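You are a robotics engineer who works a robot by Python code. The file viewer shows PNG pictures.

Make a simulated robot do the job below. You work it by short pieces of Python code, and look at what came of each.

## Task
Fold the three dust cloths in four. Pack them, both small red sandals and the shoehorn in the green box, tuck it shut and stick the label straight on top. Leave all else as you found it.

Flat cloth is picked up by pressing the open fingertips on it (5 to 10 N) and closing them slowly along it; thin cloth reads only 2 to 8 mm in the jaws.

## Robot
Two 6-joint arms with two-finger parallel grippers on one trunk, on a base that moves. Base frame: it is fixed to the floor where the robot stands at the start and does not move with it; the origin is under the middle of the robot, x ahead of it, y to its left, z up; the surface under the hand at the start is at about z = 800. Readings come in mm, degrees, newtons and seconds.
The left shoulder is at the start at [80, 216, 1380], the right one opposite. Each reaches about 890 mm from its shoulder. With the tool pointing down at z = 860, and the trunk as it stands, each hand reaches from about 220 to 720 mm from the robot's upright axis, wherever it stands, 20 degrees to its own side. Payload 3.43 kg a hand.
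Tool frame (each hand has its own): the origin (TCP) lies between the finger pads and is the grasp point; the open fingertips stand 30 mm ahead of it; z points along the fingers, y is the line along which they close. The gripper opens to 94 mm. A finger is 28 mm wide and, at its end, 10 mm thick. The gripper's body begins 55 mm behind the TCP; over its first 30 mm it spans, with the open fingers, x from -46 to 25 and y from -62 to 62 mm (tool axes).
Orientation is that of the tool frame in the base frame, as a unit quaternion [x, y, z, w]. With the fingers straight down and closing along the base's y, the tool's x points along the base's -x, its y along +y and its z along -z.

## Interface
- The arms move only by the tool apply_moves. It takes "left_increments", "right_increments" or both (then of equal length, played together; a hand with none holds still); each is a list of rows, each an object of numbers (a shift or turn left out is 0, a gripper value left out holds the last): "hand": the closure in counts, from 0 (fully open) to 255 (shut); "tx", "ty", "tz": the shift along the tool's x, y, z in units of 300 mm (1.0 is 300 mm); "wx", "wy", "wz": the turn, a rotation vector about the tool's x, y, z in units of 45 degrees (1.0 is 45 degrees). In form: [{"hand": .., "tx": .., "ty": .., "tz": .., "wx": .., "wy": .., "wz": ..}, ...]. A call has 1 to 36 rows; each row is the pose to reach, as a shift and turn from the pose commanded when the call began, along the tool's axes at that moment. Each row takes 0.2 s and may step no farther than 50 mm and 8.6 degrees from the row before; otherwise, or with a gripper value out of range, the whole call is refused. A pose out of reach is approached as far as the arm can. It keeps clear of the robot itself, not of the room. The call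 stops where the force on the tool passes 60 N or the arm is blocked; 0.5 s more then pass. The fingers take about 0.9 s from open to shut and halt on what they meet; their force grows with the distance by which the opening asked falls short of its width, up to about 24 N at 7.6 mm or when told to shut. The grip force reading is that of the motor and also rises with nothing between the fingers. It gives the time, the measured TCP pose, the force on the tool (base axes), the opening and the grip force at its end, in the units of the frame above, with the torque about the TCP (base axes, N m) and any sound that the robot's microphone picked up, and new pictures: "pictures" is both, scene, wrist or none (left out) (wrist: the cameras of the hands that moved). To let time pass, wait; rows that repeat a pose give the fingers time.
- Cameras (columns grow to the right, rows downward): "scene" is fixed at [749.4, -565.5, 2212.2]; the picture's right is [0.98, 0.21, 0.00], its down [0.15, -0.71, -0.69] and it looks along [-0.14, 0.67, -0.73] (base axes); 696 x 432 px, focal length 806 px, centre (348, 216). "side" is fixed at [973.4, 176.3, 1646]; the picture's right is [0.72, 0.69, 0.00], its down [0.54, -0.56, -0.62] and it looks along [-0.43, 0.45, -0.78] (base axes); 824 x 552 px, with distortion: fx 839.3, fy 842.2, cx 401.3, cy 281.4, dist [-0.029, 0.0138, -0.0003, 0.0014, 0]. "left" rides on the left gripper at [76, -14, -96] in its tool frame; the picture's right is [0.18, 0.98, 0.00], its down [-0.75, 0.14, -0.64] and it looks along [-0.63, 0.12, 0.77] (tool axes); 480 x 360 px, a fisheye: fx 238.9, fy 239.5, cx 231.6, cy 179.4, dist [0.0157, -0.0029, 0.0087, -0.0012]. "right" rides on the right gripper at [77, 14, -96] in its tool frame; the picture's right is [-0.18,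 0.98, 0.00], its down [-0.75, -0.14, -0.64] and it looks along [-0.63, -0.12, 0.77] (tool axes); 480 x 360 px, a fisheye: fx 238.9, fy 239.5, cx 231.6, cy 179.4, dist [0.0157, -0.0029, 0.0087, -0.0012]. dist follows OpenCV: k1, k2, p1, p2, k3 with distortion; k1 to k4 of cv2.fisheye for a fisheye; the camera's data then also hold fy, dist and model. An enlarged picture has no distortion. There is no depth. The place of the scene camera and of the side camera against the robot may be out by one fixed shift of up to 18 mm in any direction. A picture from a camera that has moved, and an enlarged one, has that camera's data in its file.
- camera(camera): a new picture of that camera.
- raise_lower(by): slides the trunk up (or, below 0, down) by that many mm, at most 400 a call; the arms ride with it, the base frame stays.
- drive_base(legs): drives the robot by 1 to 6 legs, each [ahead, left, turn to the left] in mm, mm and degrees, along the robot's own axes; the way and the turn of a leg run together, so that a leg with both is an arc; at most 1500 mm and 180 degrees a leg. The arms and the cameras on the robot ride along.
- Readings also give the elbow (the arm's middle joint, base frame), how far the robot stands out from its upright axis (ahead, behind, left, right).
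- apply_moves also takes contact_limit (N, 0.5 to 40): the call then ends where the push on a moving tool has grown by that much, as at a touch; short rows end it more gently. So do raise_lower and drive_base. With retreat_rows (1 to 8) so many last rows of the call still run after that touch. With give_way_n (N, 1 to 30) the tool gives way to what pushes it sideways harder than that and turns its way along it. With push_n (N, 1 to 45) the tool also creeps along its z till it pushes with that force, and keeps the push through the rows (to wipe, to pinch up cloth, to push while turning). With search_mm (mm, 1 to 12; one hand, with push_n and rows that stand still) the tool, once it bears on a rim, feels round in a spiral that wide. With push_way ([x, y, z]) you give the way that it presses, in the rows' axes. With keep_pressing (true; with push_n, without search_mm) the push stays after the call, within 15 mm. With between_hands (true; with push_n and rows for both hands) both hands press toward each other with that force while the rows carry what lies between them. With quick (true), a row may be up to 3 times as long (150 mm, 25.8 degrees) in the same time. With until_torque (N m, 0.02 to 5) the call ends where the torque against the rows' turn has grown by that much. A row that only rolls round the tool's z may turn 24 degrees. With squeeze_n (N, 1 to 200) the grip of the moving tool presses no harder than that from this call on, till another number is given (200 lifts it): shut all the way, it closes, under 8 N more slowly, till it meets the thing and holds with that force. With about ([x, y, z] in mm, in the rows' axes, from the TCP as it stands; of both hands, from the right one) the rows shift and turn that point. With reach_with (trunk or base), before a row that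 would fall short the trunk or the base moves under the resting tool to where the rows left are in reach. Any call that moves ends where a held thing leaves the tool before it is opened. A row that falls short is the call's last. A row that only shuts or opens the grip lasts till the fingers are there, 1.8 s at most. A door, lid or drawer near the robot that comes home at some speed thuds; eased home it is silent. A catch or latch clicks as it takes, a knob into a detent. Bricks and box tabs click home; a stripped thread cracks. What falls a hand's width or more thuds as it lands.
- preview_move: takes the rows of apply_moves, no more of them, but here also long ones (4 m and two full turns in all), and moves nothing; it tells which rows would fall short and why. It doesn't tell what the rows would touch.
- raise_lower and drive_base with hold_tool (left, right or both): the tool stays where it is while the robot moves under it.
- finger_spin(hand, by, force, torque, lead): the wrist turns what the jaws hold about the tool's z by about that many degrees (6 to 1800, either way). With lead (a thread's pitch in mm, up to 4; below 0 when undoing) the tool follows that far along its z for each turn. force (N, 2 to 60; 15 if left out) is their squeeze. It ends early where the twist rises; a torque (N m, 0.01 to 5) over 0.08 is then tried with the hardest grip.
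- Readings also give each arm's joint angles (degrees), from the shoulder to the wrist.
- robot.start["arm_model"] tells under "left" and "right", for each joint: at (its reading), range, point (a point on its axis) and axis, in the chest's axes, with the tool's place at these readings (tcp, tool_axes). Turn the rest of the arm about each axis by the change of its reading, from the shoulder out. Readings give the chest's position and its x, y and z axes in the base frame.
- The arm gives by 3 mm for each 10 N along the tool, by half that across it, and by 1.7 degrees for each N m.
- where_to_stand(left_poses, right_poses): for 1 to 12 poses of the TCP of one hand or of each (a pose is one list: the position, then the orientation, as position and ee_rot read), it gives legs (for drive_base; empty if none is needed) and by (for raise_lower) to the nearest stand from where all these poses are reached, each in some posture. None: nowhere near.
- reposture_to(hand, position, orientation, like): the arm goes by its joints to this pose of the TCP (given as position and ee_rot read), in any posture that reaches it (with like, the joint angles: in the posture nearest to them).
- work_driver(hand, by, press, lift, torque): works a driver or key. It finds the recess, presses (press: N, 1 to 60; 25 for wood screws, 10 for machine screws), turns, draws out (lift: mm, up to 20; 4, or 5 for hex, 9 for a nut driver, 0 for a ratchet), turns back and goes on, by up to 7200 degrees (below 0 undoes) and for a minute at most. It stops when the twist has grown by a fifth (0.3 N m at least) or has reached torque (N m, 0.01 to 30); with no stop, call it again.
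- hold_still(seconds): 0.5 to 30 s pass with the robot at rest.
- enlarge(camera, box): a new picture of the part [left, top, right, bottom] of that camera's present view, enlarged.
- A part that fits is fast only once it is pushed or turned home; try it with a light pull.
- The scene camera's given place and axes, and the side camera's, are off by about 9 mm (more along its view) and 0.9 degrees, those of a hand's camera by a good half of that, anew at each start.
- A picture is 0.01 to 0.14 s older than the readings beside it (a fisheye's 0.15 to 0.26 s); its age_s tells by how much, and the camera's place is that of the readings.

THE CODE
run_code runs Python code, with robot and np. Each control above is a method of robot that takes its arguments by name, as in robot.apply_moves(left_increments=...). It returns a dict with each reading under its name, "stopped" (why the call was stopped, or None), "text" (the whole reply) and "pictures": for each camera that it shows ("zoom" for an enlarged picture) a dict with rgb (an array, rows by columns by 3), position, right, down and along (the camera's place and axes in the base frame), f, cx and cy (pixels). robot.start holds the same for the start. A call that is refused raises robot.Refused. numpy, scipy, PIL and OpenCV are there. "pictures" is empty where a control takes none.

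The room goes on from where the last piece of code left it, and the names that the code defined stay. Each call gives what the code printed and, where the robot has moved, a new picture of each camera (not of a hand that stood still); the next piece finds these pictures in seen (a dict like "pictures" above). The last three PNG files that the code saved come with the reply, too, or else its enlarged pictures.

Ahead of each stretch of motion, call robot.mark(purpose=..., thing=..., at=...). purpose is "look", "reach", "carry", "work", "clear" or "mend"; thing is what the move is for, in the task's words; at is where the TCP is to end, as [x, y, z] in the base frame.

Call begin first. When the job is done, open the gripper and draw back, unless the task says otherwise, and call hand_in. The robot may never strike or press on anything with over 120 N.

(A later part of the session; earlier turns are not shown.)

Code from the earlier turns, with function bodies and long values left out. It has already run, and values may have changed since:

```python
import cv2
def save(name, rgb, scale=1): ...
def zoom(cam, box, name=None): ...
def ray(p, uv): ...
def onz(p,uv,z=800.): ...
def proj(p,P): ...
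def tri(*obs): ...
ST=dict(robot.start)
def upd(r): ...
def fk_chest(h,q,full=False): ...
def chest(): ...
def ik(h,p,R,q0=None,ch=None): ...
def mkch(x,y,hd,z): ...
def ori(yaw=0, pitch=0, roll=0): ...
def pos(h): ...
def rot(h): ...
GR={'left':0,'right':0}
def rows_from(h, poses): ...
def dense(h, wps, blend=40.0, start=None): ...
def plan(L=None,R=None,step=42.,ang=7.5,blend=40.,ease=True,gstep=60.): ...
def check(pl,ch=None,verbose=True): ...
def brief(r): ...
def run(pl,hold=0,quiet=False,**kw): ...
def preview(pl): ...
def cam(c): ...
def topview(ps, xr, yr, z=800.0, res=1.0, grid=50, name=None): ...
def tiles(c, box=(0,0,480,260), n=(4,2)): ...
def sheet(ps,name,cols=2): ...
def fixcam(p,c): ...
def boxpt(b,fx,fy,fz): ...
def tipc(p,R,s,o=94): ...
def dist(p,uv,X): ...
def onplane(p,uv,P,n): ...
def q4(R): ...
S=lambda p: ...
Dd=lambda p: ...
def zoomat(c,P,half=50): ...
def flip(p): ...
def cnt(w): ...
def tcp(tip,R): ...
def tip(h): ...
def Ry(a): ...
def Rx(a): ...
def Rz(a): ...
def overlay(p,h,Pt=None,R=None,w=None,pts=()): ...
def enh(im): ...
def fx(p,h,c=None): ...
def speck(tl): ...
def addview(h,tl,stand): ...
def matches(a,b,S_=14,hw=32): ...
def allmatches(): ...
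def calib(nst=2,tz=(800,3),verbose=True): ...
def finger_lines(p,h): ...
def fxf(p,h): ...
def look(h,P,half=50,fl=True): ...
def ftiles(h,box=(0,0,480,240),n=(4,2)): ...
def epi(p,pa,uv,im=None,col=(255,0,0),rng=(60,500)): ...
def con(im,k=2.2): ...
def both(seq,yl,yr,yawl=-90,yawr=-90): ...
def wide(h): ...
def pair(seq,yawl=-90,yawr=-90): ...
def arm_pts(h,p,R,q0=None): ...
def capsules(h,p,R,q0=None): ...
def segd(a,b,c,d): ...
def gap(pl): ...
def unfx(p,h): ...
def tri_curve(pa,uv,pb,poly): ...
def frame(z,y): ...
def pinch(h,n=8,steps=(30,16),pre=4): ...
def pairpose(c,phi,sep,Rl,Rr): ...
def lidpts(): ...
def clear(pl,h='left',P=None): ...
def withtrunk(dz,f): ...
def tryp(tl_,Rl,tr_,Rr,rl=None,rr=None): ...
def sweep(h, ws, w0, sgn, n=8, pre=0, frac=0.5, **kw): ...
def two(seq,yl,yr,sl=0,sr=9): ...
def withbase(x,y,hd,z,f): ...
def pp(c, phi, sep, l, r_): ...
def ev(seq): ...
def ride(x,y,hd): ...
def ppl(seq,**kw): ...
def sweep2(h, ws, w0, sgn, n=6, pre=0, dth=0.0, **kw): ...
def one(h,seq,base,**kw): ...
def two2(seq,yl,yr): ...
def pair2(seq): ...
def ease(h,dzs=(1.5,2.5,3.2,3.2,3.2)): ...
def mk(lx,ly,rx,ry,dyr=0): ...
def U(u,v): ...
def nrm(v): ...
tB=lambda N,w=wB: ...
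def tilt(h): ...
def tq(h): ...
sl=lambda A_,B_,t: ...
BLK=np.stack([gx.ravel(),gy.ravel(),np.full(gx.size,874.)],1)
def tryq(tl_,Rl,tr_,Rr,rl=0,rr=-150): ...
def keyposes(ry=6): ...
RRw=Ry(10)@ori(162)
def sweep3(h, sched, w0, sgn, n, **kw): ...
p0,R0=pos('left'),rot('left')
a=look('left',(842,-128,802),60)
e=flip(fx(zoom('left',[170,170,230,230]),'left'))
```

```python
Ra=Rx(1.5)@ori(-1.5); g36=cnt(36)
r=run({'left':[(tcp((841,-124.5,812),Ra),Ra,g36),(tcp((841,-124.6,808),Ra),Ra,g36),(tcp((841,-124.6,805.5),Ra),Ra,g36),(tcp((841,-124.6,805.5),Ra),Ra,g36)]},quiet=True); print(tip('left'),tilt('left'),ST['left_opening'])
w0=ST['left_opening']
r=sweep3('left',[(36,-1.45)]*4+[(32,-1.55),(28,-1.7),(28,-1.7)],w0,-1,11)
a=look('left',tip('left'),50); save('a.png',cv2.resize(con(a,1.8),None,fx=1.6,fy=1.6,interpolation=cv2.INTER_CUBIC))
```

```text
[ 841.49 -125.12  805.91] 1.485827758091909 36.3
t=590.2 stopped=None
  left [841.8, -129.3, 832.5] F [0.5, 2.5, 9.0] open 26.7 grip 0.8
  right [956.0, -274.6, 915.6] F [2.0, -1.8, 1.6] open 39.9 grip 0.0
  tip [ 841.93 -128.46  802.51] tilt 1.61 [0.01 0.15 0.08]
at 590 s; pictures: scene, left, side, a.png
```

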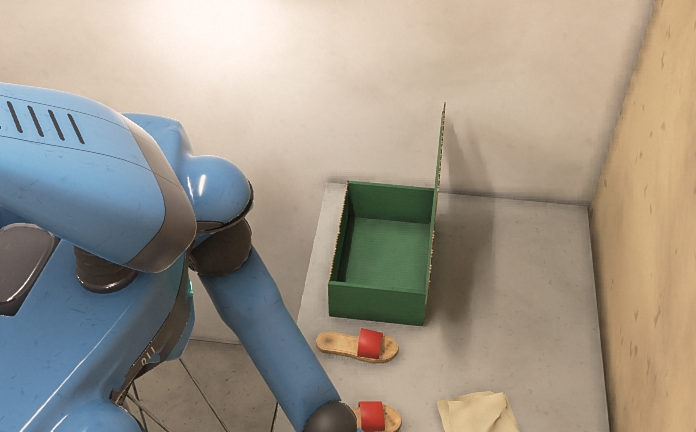

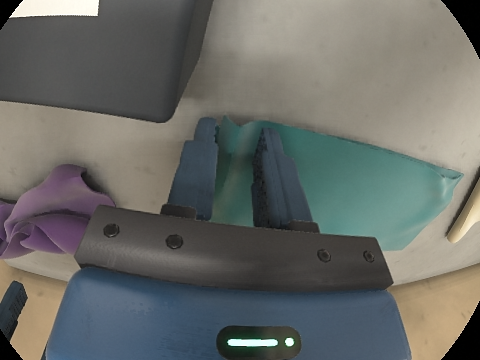

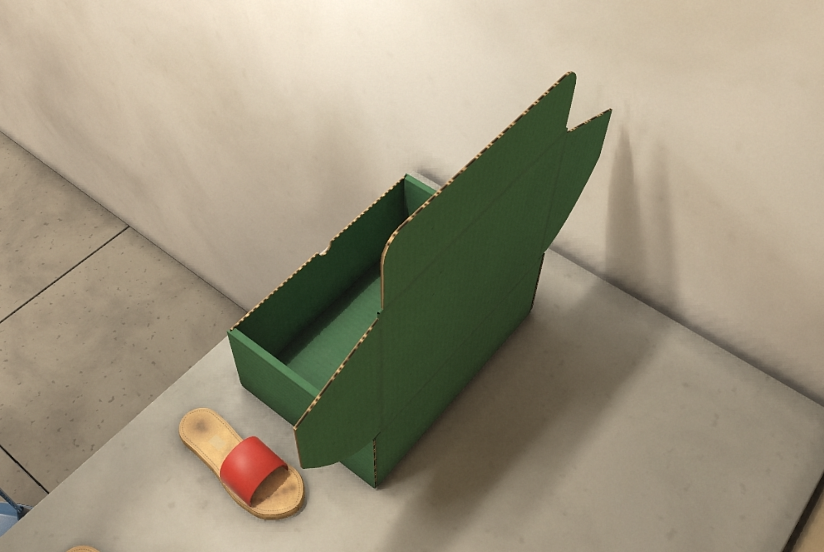

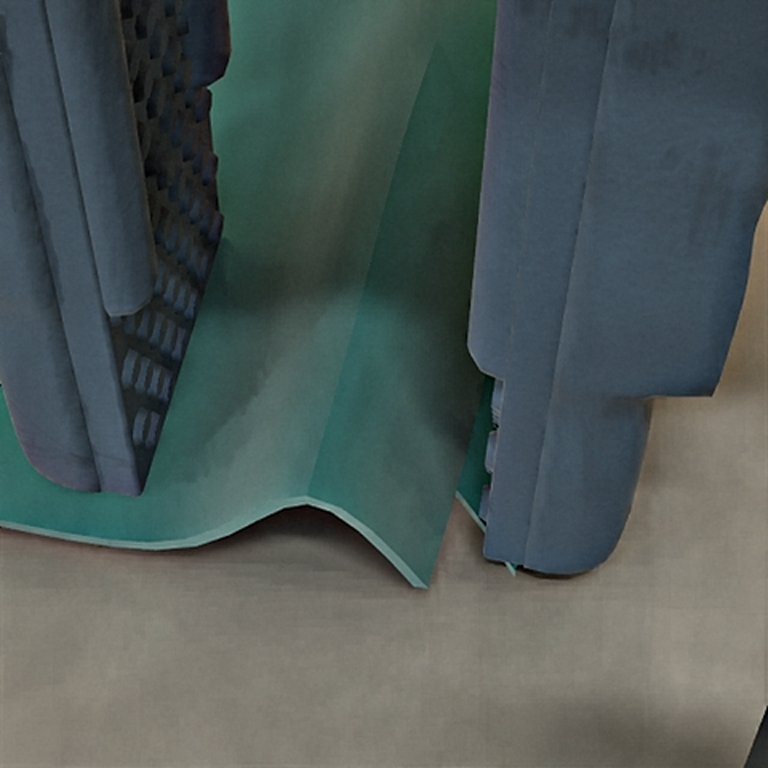

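```python
print('left pinch'); tryq((848,-11,803),ori(0),(962,-200,890),Ry(10)@ori(162))
print('right pinch'); tryq((848,-11,812),Rx(-22)@Ry(14)@ori(0),(953,-11,803),ori(178))
print('lift'); 
for c,l,r_ in [((900,-11,870),(-18,18),(0,0)),((900,20,920),(-12,18),(6,2)),((900,75,915),(0,20),(20,3)),((900,70,870),(10,20),(30,2)),((900,25,825),(18,20),(38,0))]:
    tryq(*pp(c,0,106,l,r_))
```

```text
left pinch
   ['l e0 q4 79 q7 25', 'r e0 q4 80 q7 -160'] gap 91 lid 215 blkR 74 blkL 82
right pinch
   ['l e0 q4 98 q7 25', 'r e0 q4 43 q7 -158'] gap 26 lid 185 blkR 128 blkL 112
lift
   ['l e0 q4 106 q7 27', 'r e0 q4 54 q7 -160'] gap 11 lid 197 blkR 133 blkL 128
   ['l e0 q4 111 q7 24', 'r e0 q4 61 q7 -158'] gap 3 lid 192 blkR 139 blkL 165
   ['l e3 q4 113 q7 15', 'r e0 q4 61 q7 -154'] gap 22 lid 188 blkR 129 blkL 193
   ['l e0 q4 106 q7 14', 'r e0 q4 58 q7 -159'] gap 31 lid 214 blkR 103 blkL 146
   ['l e0 q4 93 q7 20', 'r e0 q4 52 q7 -169'] gap 9 lid 251 blkR 90 blkL 76
at 590 s; pictures: none, as the robot has not moved
```

```python
r=sweep3('left',[(32,-1.55),(37,-1.4)],ST['left_opening'],-1,0)
robot.mark(purpose='reach',thing='teal dust cloth (middle of the strip)',at=[848,-11,850])
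R0=ori(0); p0=tip('left')
pl=plan(L=[(tcp(p0+[0,0,22],rot('left')),rot('left'),cnt(37)),(tcp((846,-60,845),R0),R0,cnt(75)),(tcp((848,-11,832),R0),R0,cnt(90))],R=[(pos('right'),rot('right'),GR['right']),(tcp((962,-235,890),RRw),RRw,cnt(65)),(tcp((962,-200,890),RRw),RRw,cnt(80))],step=30,blend=15)
ok=check(pl); g_=gap(pl)
if ok and g_>5:
    r=run(pl)
    T_=[fx(zoom('left',b_),'left') for b_ in ([340,90,470,220],[170,60,300,190],[40,70,170,200],[250,70,380,200])]
    topview(T_,(810,990),(-170,150),z=802,res=.35,grid=10,name='a.png')
```

```text
t=591.1 stopped=None
  left [841.9, -126.7, 832.4] F [1.2, -1.5, 10.3] open 36.6 grip 0.1
  right [955.7, -275.4, 915.8] F [2.0, -1.8, 1.6] open 39.9 grip 0.0
  tip [ 842.03 -126.1   802.41] tilt 1.15 [0.13 0.26 0.12]
left 6 rows; worst ik err 0.0 
   qmin [ -35.75   31.94    0.     62.98   -1.06 -114.02   24.76] qmax [ -24.72   40.99    0.     82.04    0.05 -104.47   33.9 ] 
   qend [ -24.72   31.94    0.     82.04    0.04 -114.02   24.76]
right 6 rows; worst ik err 0.0 
   qmin [  -2.21   38.94    0.     79.05   -0.42 -108.74 -167.21] qmax [   5.52   39.07    0.     79.68    0.78 -108.02 -159.97] 
   qend [  -2.21   39.07    0.     79.57   -0.42 -108.71 -159.97]
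least gap between arms 39 (parts 1,1) at row 0
t=592.8 stopped=None
  left [847.1, -8.6, 858.1] F [1.0, 0.2, 0.2] open 89.7 grip 0.1
  right [957.6, -199.7, 919.1] F [0.6, -1.4, -0.4] open 80.4 grip 0.1
at 593 s; pictures: scene, right, left, side, a.png
```

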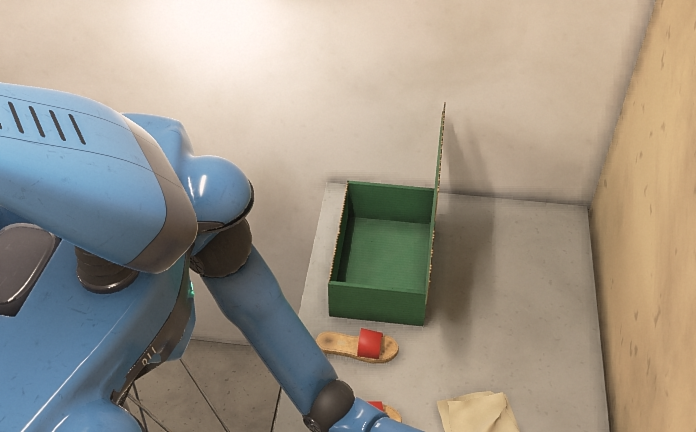

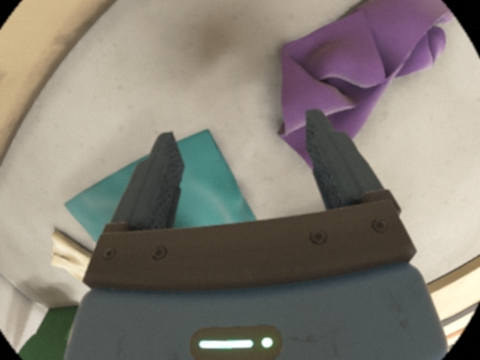

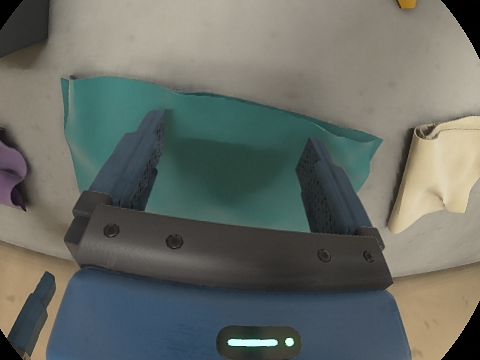

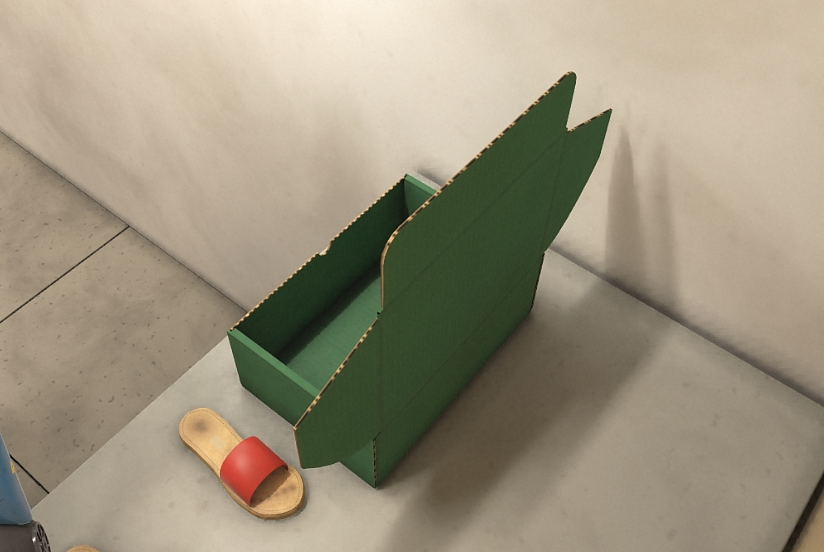

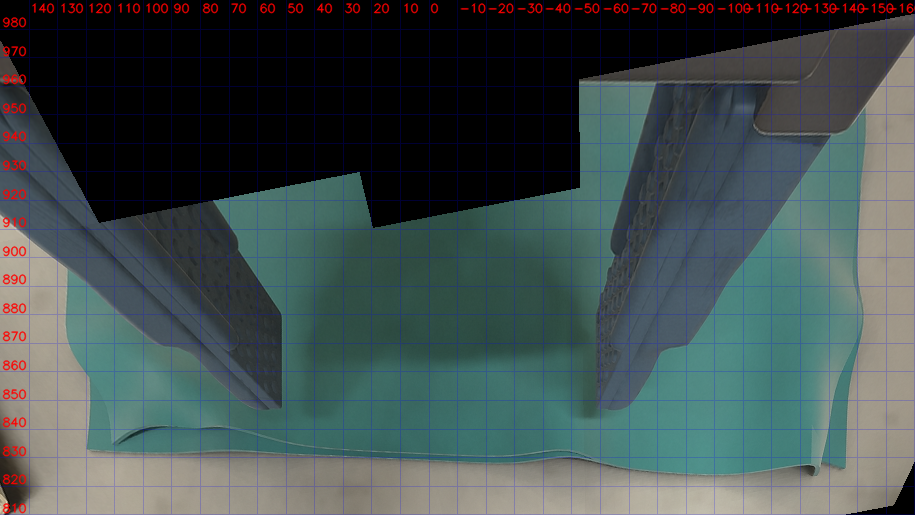

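```python
R0=ori(-1); g90=GR['left']
r=run({'left':[(tcp((846,-12.5,z),R0),R0,g90) for z in (820,810,806.5,806.5)]},quiet=True); print(tip('left'),tilt('left'))
robot.mark(purpose='work',thing='teal dust cloth (second fold: pinch a ridge across the middle)',at=[846,-12.5,833])
rows=[dict(tx=0.)]*4+[dict(tx=0.,hand=int(round(cnt(w)))) for w in (84,77,70,62,54,46)]
r=upd(robot.apply_moves(left_increments=rows,push_n=12)); GR['left']=rows[-1]['hand']; brief(r); print(tip('left'),tilt('left'),tq('left'))
a=look('left',tip('left'),70); save('a.png',cv2.resize(con(a,1.8),None,fx=1.6,fy=1.6,interpolation=cv2.INTER_CUBIC))
```

```text
[845.8  -12.98 806.3 ] 0.22916814569469415
t=596.9 stopped=None
  left [846.5, -12.5, 833.0] F [1.1, 0.8, 12.3] open 43.5 grip 1.3
  right [956.6, -199.8, 919.9] F [1.3, -0.4, -0.3] open 80.4 grip 0.1
[846.5  -12.56 803.  ] -0.11458739568138177 [0.02 0.18 0.05]
at 597 s; pictures: scene, left, side, a.png
```

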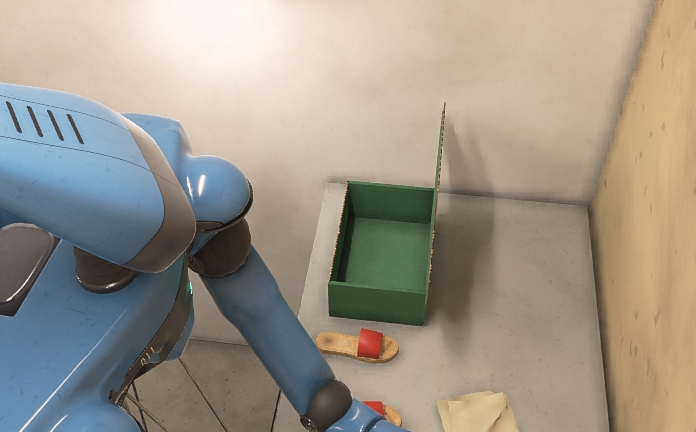

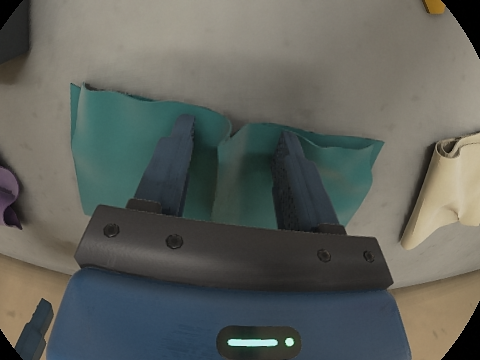

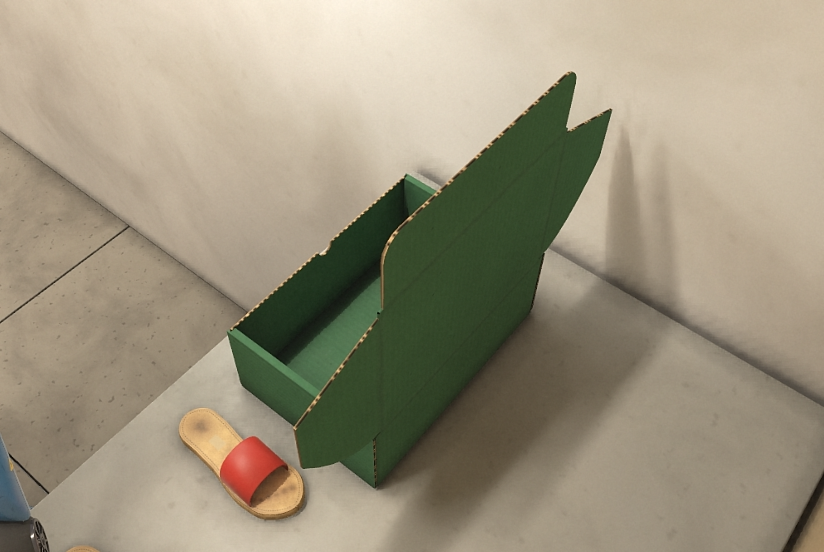

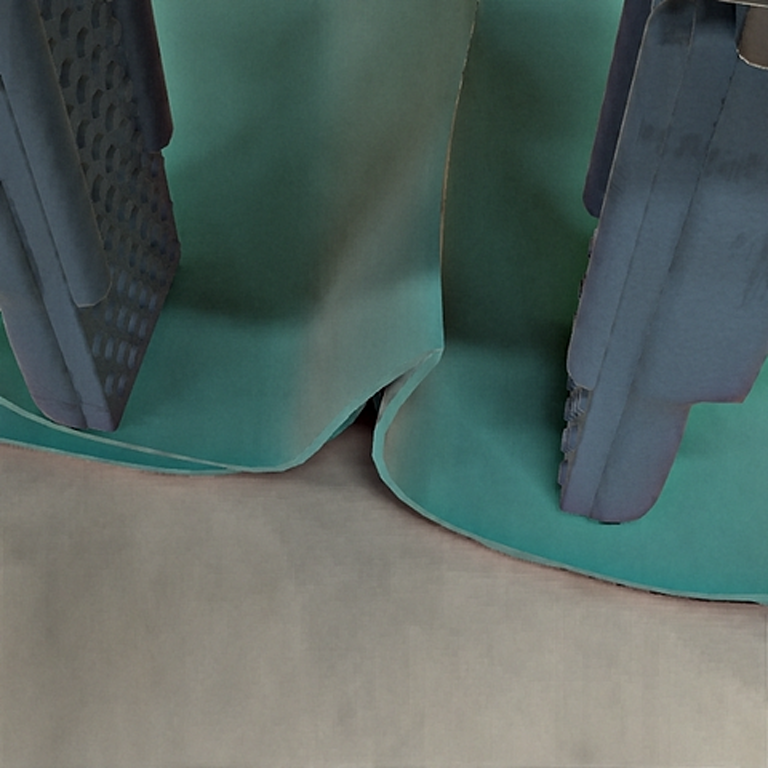

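```python
rows=[dict(tx=0.,hand=int(round(cnt(w)))) for w in (37,30,24,18,12)]
r=upd(robot.apply_moves(left_increments=rows,push_n=10)); GR['left']=rows[-1]['hand']; brief(r)
a=look('left',tip('left'),50)
rows=[dict(tx=0.,hand=int(round(cnt(w)))) for w in (7.5,3.7,3.7)]
r=upd(robot.apply_moves(left_increments=rows,push_n=8)); r=upd(robot.apply_moves(left_increments=[dict(tx=0.,hand=255)],push_n=6)); GR['left']=255; brief(r)
b=look('left',tip('left'),50); sheet([con(a,1.8),con(b,1.8)],'a.png')
```

```text
t=599.5 stopped=stopped in row 5 (left hand): the held thing left the tool; the commanded pose is now the measured one
  left [847.0, -13.0, 833.6] F [0.3, 0.4, 3.2] open 10.8 grip 0.4
  right [957.7, -200.0, 919.1] F [0.0, 0.2, 0.2] open 80.4 grip 0.0
t=601.2 stopped=None
  left [847.2, -13.3, 833.1] F [-0.2, -1.0, 8.3] open 6.6 grip 20.1
  right [957.0, -199.7, 919.5] F [-0.4, -0.6, 0.2] open 80.4 grip 0.0
at 601 s; pictures: scene, left, side, a.png
```

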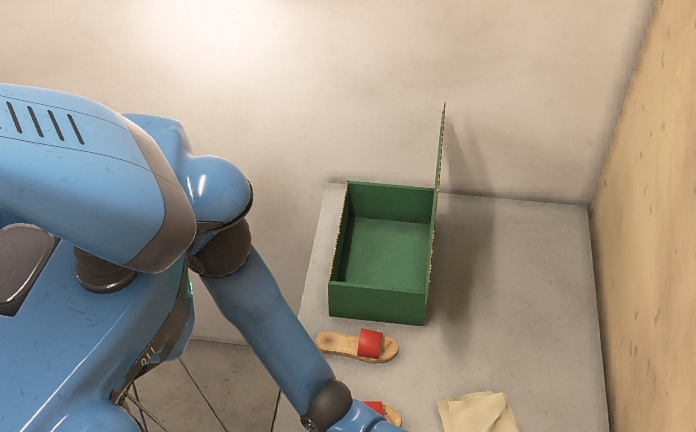

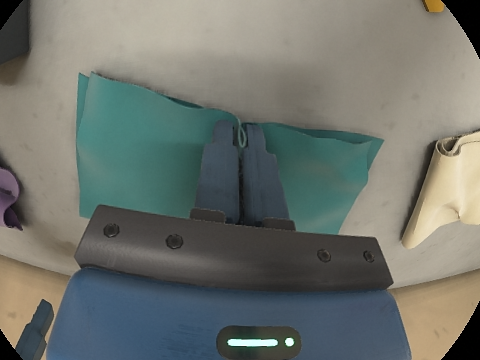

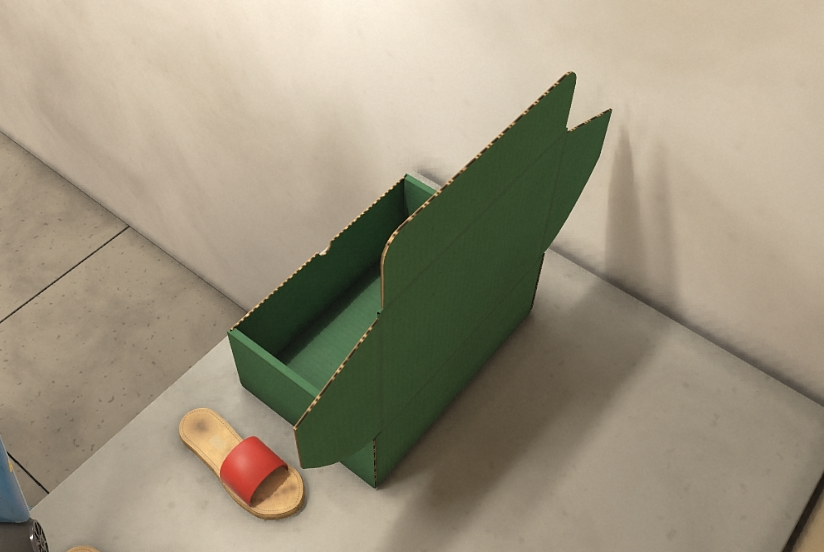

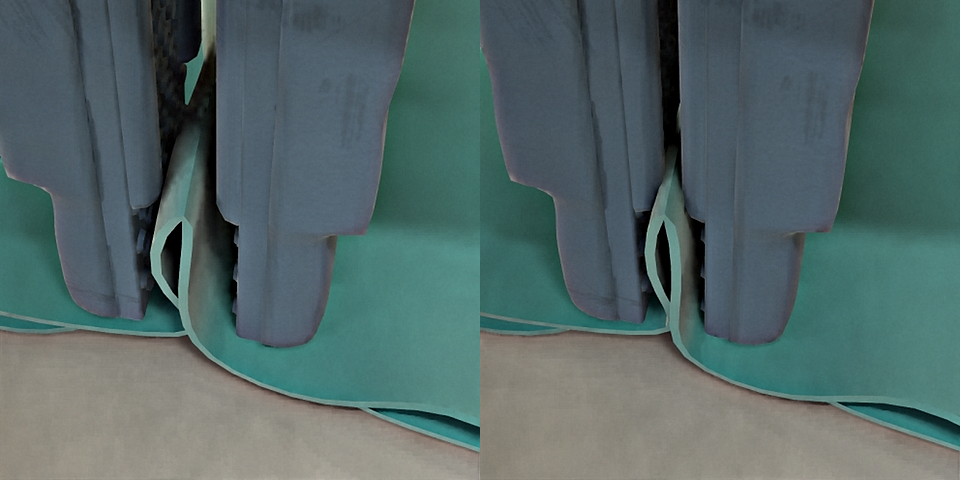

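```python
robot.mark(purpose='reach',thing='teal dust cloth (crease side of the ridge)',at=[953,-11,890])
RL3=Rx(-22)@Ry(14)@ori(-1); Rm=Rx(-9)@Ry(6)@ori(-1); RR3=ori(178); Rrm=Ry(6)@ori(168)
pl=plan(L=[(tcp((847,-13,815),Rm),Rm,255),(tcp((847,-13,820),RL3),RL3,255),(tcp((847,-13,820),RL3),RL3,255)],
        R=[(tcp((961,-170,888),RRw),RRw,cnt(84)),(tcp((958,-90,878),Rrm),Rrm,cnt(90)),(tcp((955,-13,858),RR3),RR3,cnt(90))],step=30,blend=15)
ok=check(pl); g_=gap(pl)
if ok and g_>3:
    r=run(pl); print(tip('left'),tip('right'))
    a=look('left',tip('left'),70); b=flip(fx(zoom('right',[130,20,350,240]),'right')); sheet([con(a,1.8),con(b,1.8)],'a.png')
```

```text
left 8 rows; worst ik err 0.0 
   qmin [ -24.22   17.2     0.     82.71    1.95 -108.48   23.97] qmax [-18.13  28.77   0.    99.04  15.75 -95.19  24.38] 
   qend [-18.13  17.2    0.    99.04  15.75 -95.19  24.23]
right 8 rows; worst ik err 0.0 
   qmin [ -19.51   39.04    0.     51.87   -1.37 -108.67 -159.  ] qmax [  -3.14   50.83    0.     79.53    0.01 -102.73 -155.69] 
   qend [ -19.51   50.83    0.     51.87    0.01 -102.73 -158.49]
least gap between arms 37 (parts 5,5) at row 7
t=603.4 stopped=None
  left [839.4, -1.5, 843.9] F [0.9, -0.6, 1.2] open 6.6 grip 20.4
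  right [955.5, -12.9, 888.2] F [-0.8, -2.5, 0.5] open 90.3 grip 0.1
[846.53 -12.44 816.89] [955.5 -12.9 858.2]
at 604 s; pictures: scene, right, left, side, a.png
```

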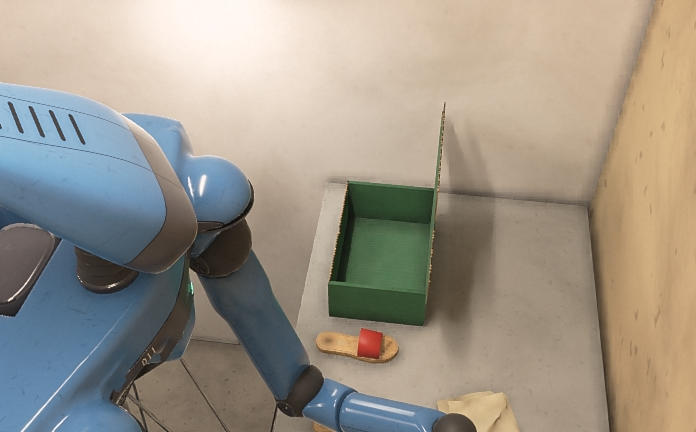

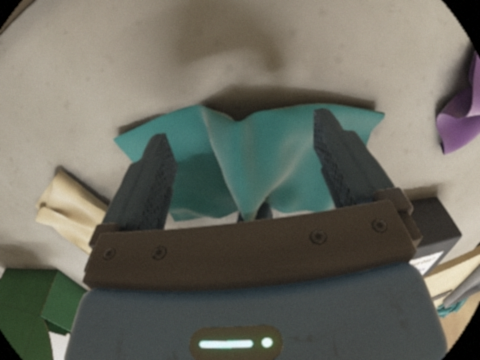

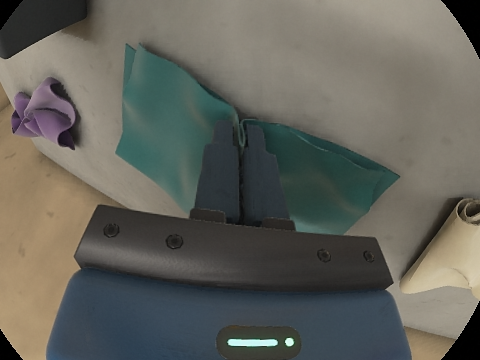

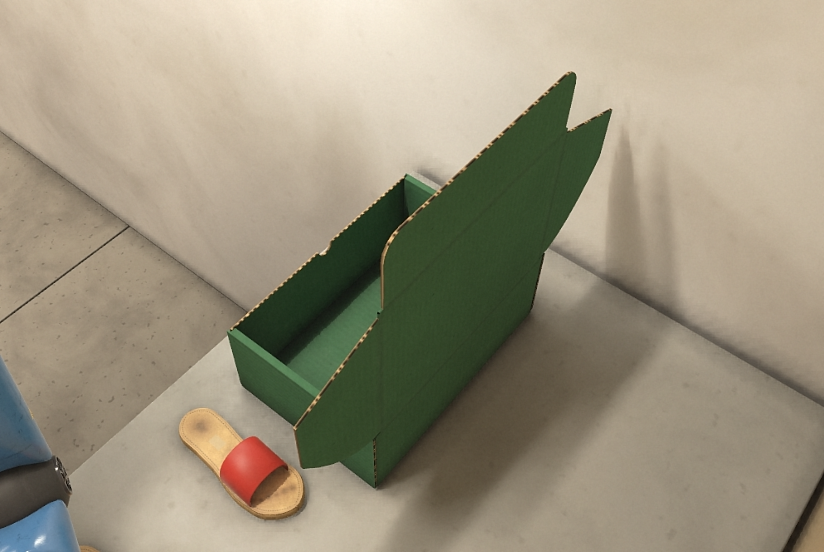

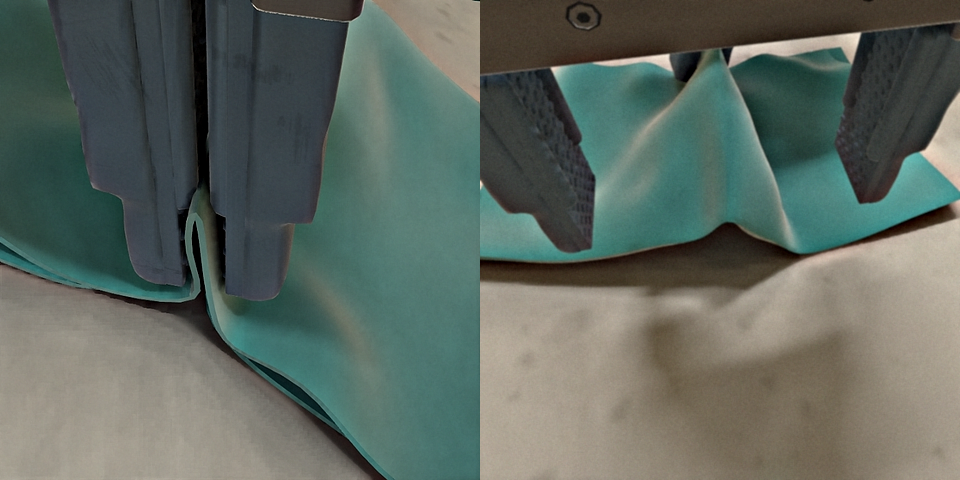

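```python
for p,z in [((245,222),825),((245,222),815),((318,253),805),((170,248),812),((60,263),808),((400,237),805)]: print(p,onz(b,p,z).round(1))
T_=[fx(zoom('right',b_),'right') for b_ in ([100,80,240,220],[260,60,400,200],[180,70,320,210])]
topview(T_,(810,1000),(-170,150),z=806,res=.35,grid=10,name='a.png');
```

```text
(245, 222) [950.8 -12.9 825. ]
(245, 222) [945.9 -12.1 815. ]
(318, 253) [963.1  18.3 805. ]
(170, 248) [949.7 -46.6 812. ]
(60, 263) [944.5 -94.7 808. ]
(400, 237) [963.9  58.5 805. ]
at 604 s; pictures: a.png
```

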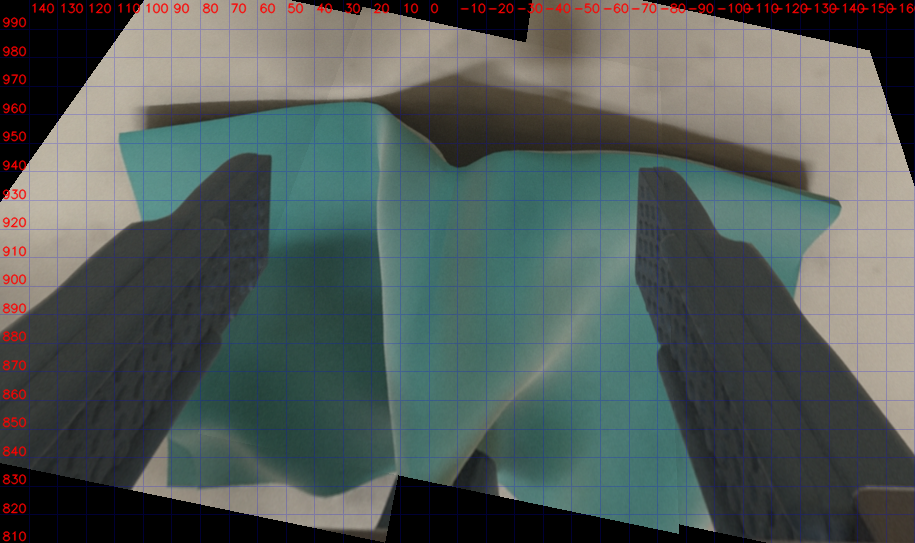

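```python
g70=cnt(70); RR3=ori(177)
pl=plan(R=[(tcp((946,-12,835),RR3),RR3,g70),(tcp((944,-12,807),RR3),RR3,g70)],step=14,blend=3); check(pl); gap(pl)
r=run(pl,hold=1,quiet=True); print(tip('right'),tilt('right'))
robot.mark(purpose='work',thing='teal dust cloth (second fold: pinch the ridge at the crease)',at=[944,-12,833])
rows=[dict(tx=0.)]*4+[dict(tx=0.,hand=int(round(cnt(w)))) for w in (63,55,47,39,31,23,16,10)]
r=upd(robot.apply_moves(right_increments=rows,push_n=9)); GR['right']=rows[-1]['hand']; brief(r)
a=look('right',tip('right'),60)
r=upd(robot.apply_moves(right_increments=[dict(tx=0.,hand=int(cnt(3.7)))]*2+[dict(tx=0.,hand=255)],push_n=5)); GR['right']=255; brief(r)
b=look('right',tip('right'),60); sheet([con(a,1.8),con(b,1.8)],'a.png')
```

```text
right 5 rows; worst ik err 0.0 
   qmin [ -20.     47.48    0.     49.25   -0.02 -102.35 -158.04] qmax [ -19.66   50.15    0.     52.68   -0.02  -96.74 -157.01] 
   qend [ -20.     47.48    0.     49.25   -0.02  -96.74 -157.01]
least gap between arms 18 (parts 5,5) at row 3
[944.34 -12.16 806.3 ] 0.11759964840708792
t=610.6 stopped=None
  left [838.9, -1.4, 844.4] F [1.6, 0.2, 0.5] open 6.6 grip 20.3
  right [944.6, -12.2, 833.0] F [0.6, -4.1, 8.3] open 10.8 grip 4.6
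t=611.8 stopped=None
  left [839.2, -1.4, 844.1] F [1.8, 0.2, 0.4] open 6.6 grip 20.1
  right [944.4, -12.3, 833.3] F [-0.8, -3.3, 4.0] open 7.5 grip 14.2
at 612 s; pictures: scene, right, side, a.png
```

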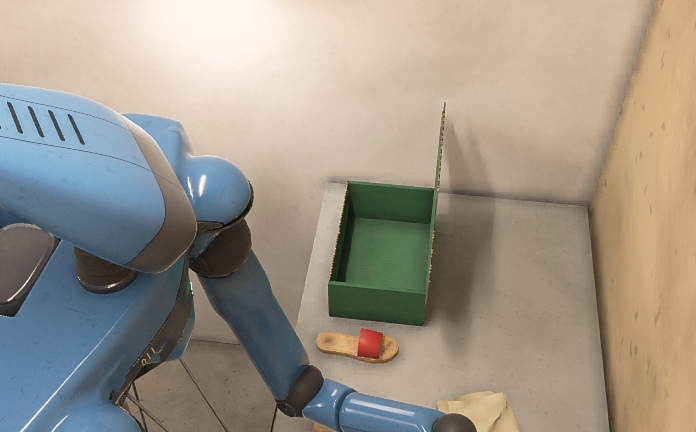

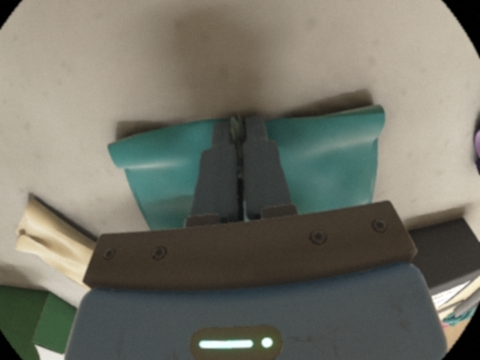

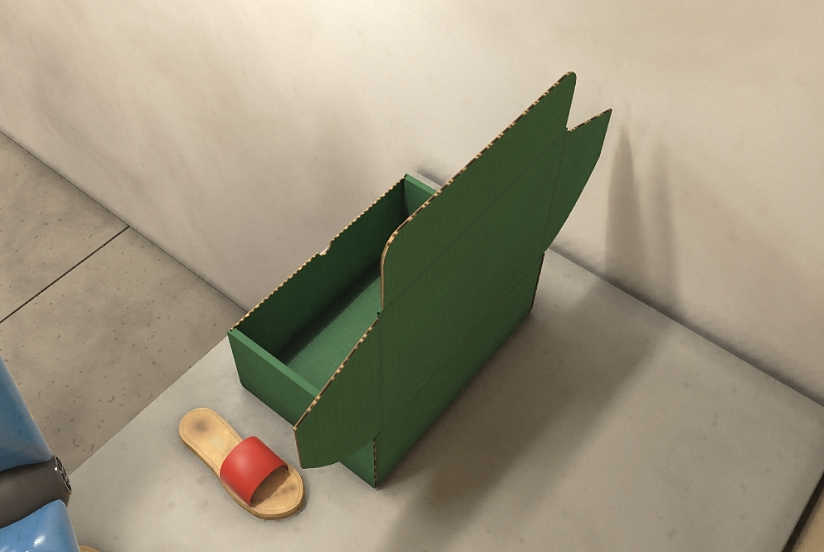

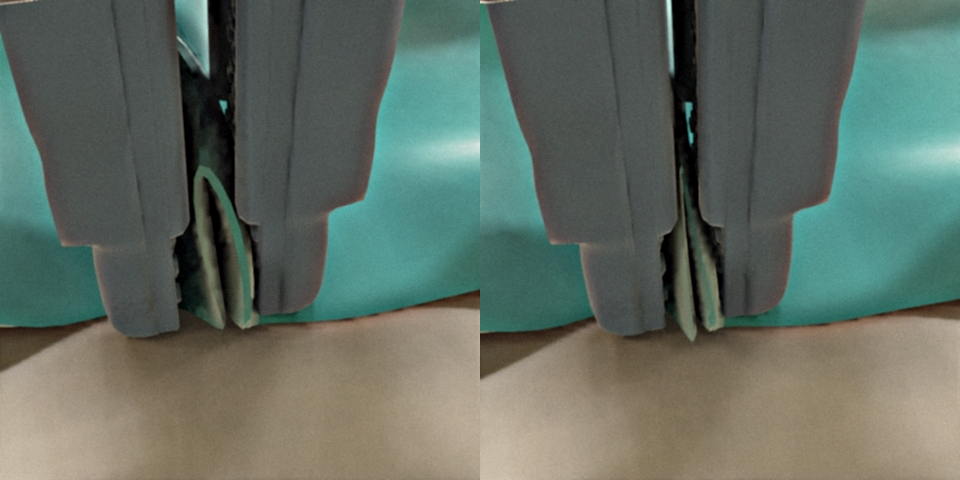

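```python
robot.mark(purpose='work',thing='teal dust cloth (second fold: lift so both halves hang)',at=[950,-10,945])
pl=ppl([((896,-12,830),-1,98,(-21,16),(0,0)),((897,-12,870),-1,100,(-18,19),(1,0)),((898,-8,912),-1,101,(-14,21),(4,0))],step=20,blend=10)
ok=check(pl); g_=gap(pl)
if ok and g_>0:
    r=run(pl); r=upd(robot.hold_still(seconds=1)); print(tip('left'),tip('right'))
    a=flip(fx(zoom('left',[130,0,350,220]),'left')); b=flip(fx(zoom('right',[130,0,350,220]),'right')); sheet([con(a,1.6),con(b,1.6)],'a.png')
```

```text
left 7 rows; worst ik err 0.0 
   qmin [ -22.37   16.93    0.     99.65    4.82 -107.95   24.35] qmax [-18.17  21.87   0.   110.79  15.39 -95.28  26.68] 
   qend [ -22.37   21.87    0.    110.79    4.82 -107.95   26.48]
right 7 rows; worst ik err 0.0 
   qmin [ -19.93   47.5     0.     50.12   -0.09 -111.12 -159.29] qmax [ -18.66   50.81    0.     61.67    4.03  -97.45 -157.63] 
   qend [ -18.66   50.81    0.     61.67    4.03 -111.12 -158.84]
least gap between arms 0 (parts 3,1) at row 6
t=613.8 stopped=None
  left [837.6, -1.0, 939.2] F [5.6, -0.8, -0.9] open 6.6 grip 20.1
  right [947.3, -10.3, 939.8] F [-2.8, -0.1, -0.7] open 7.5 grip 14.2
[848.3   -7.63 912.64] [946.95  -8.1  909.88]
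at 615 s; pictures: scene, right, left, side, a.png
```

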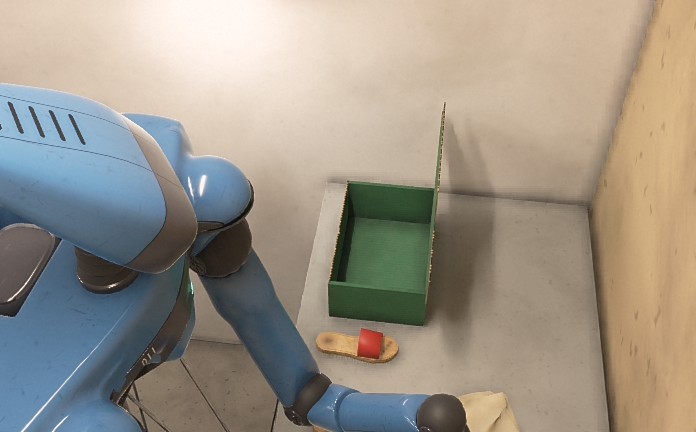

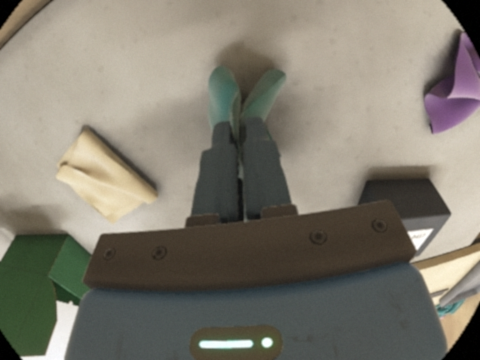

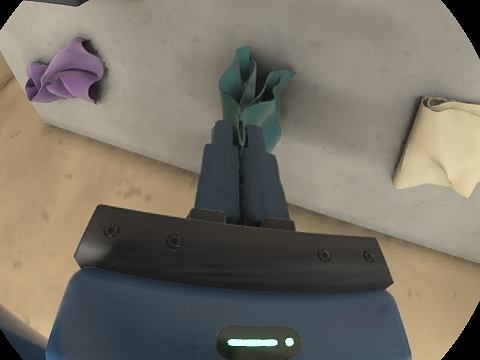

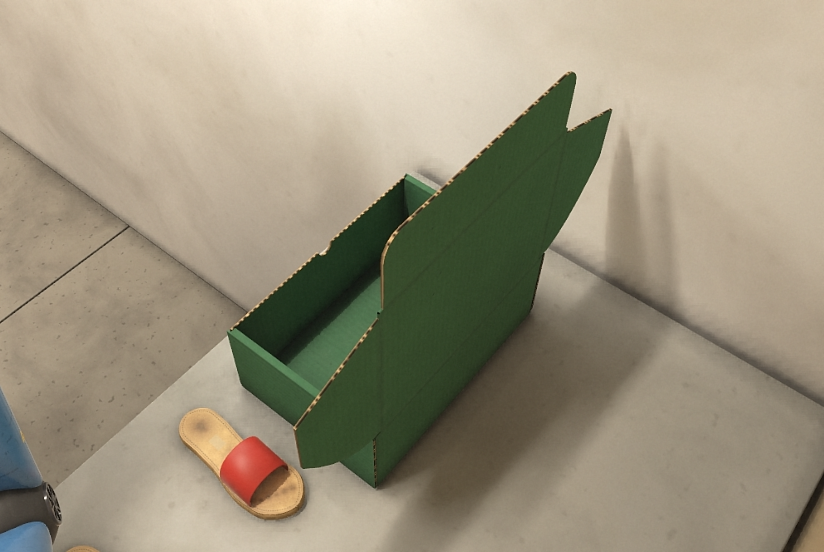

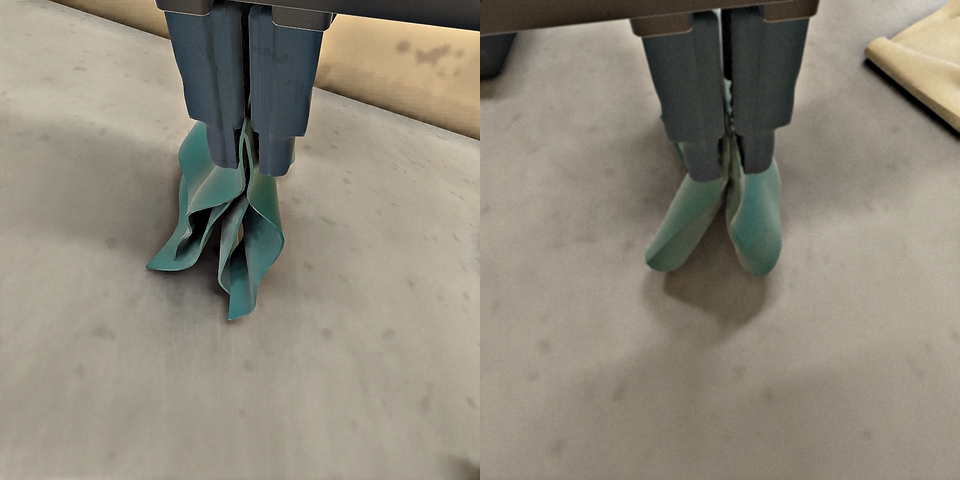

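```python
seq=[((897,25,922),-1,96,(-3,23),(15,3)),((897,88,916),-1,96,(8,24),(28,4)),((897,84,882),-1,96,(13,22),(34,2)),((897,56,845),-1,96,(16,21),(37,1)),((897,22,819),-1,96,(17,21),(39,-1))]
pl=ppl(seq,step=18,blend=14)
ok=check(pl); g_=gap(pl); clear(pl,'right',BLK); clear(pl,'left',BLK)
```

```text
left 13 rows; worst ik err 0.0 
   qmin [ -32.37   19.08    0.     93.49  -25.45 -113.38    9.38] qmax [ -21.77   22.58    0.    114.07    1.42 -102.41   24.69] 
   qend [ -32.37   20.61    0.     93.49  -25.45 -102.41   20.07]
right 13 rows; worst ik err 0.0 
   qmin [ -19.29   40.86    0.     54.3     7.13 -110.62 -168.75] qmax [  -9.26   49.83    0.     68.94   38.49  -88.64 -152.08] 
   qend [  -9.26   40.93    0.     54.3    38.49  -88.64 -168.75]
least gap between arms -0 (parts 3,1) at row 0
right arm to obstacle: 81 (part 0, row 11)
left arm to obstacle: 74 (part 4, row 12)
at 615 s; pictures: none, as the robot has not moved
```

```python
robot.mark(purpose='work',thing='teal dust cloth (second fold: lay the packet down)',at=list(pl['right'][-1][0]))
r=run(pl); print(tip('left'),tip('right'))
a=flip(fx(zoom('left',[190,40,430,280]),'left')); b=flip(fx(zoom('right',[50,40,290,280]),'right')); sheet([con(a,1.6),con(b,1.6)],'a.png')
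```

```text
t=617.8 stopped=None
  left [838.2, 15.3, 845.3] F [5.6, 0.4, 2.7] open 6.6 grip 19.4
  right [946.4, 1.2, 841.0] F [-3.6, -1.0, 0.1] open 7.2 grip 14.0
[849.12  23.43 818.56] [946.37  20.14 817.74]
at 618 s; pictures: scene, right, left, side, a.png
```

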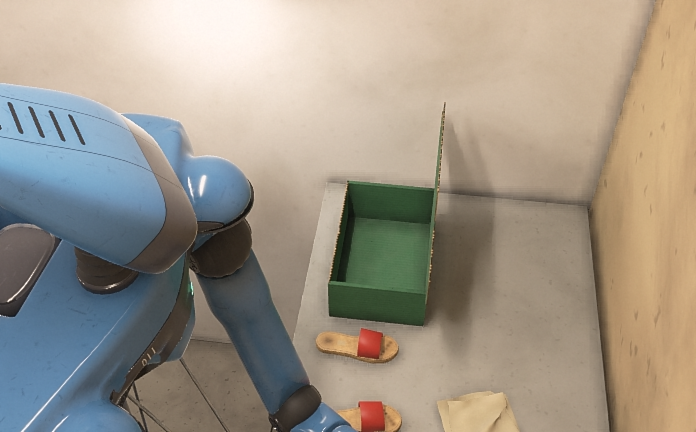

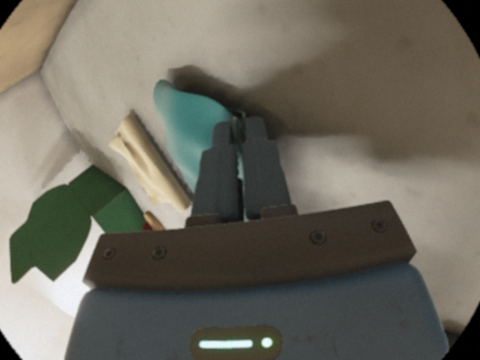

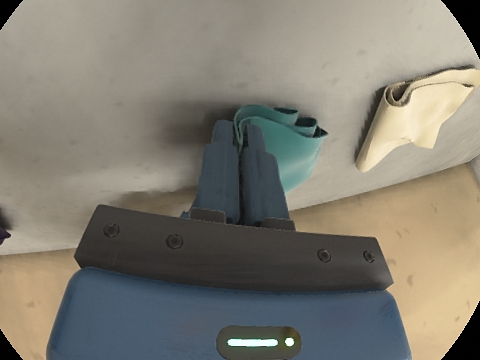

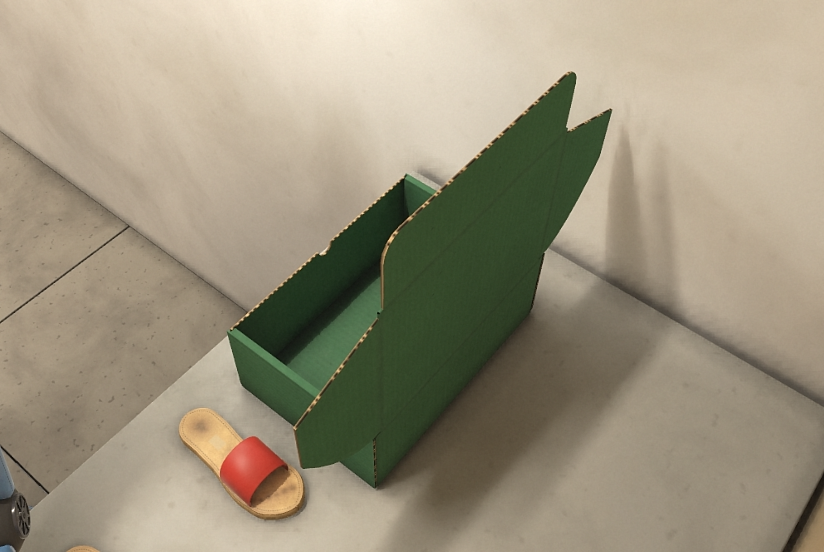

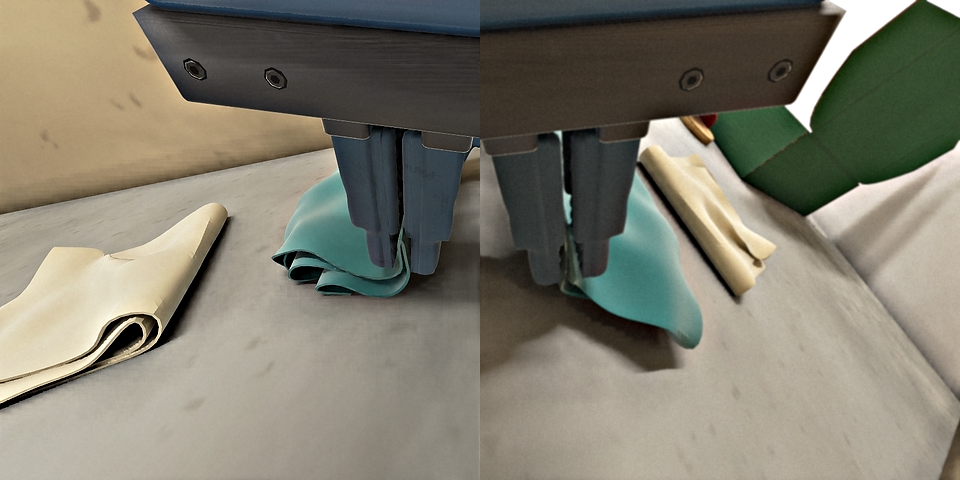

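```python
a=flip(fx(zoom('left',[225,70,345,190]),'left')); b=flip(fx(zoom('right',[130,50,260,180]),'right'))
sheet([cv2.resize(con(a,1.8),None,fx=1.6,fy=1.6,interpolation=cv2.INTER_CUBIC),cv2.resize(con(b,1.8),None,fx=1.6,fy=1.6,interpolation=cv2.INTER_CUBIC)],'a.png')
```

```text
at 618 s; pictures: a.png
```

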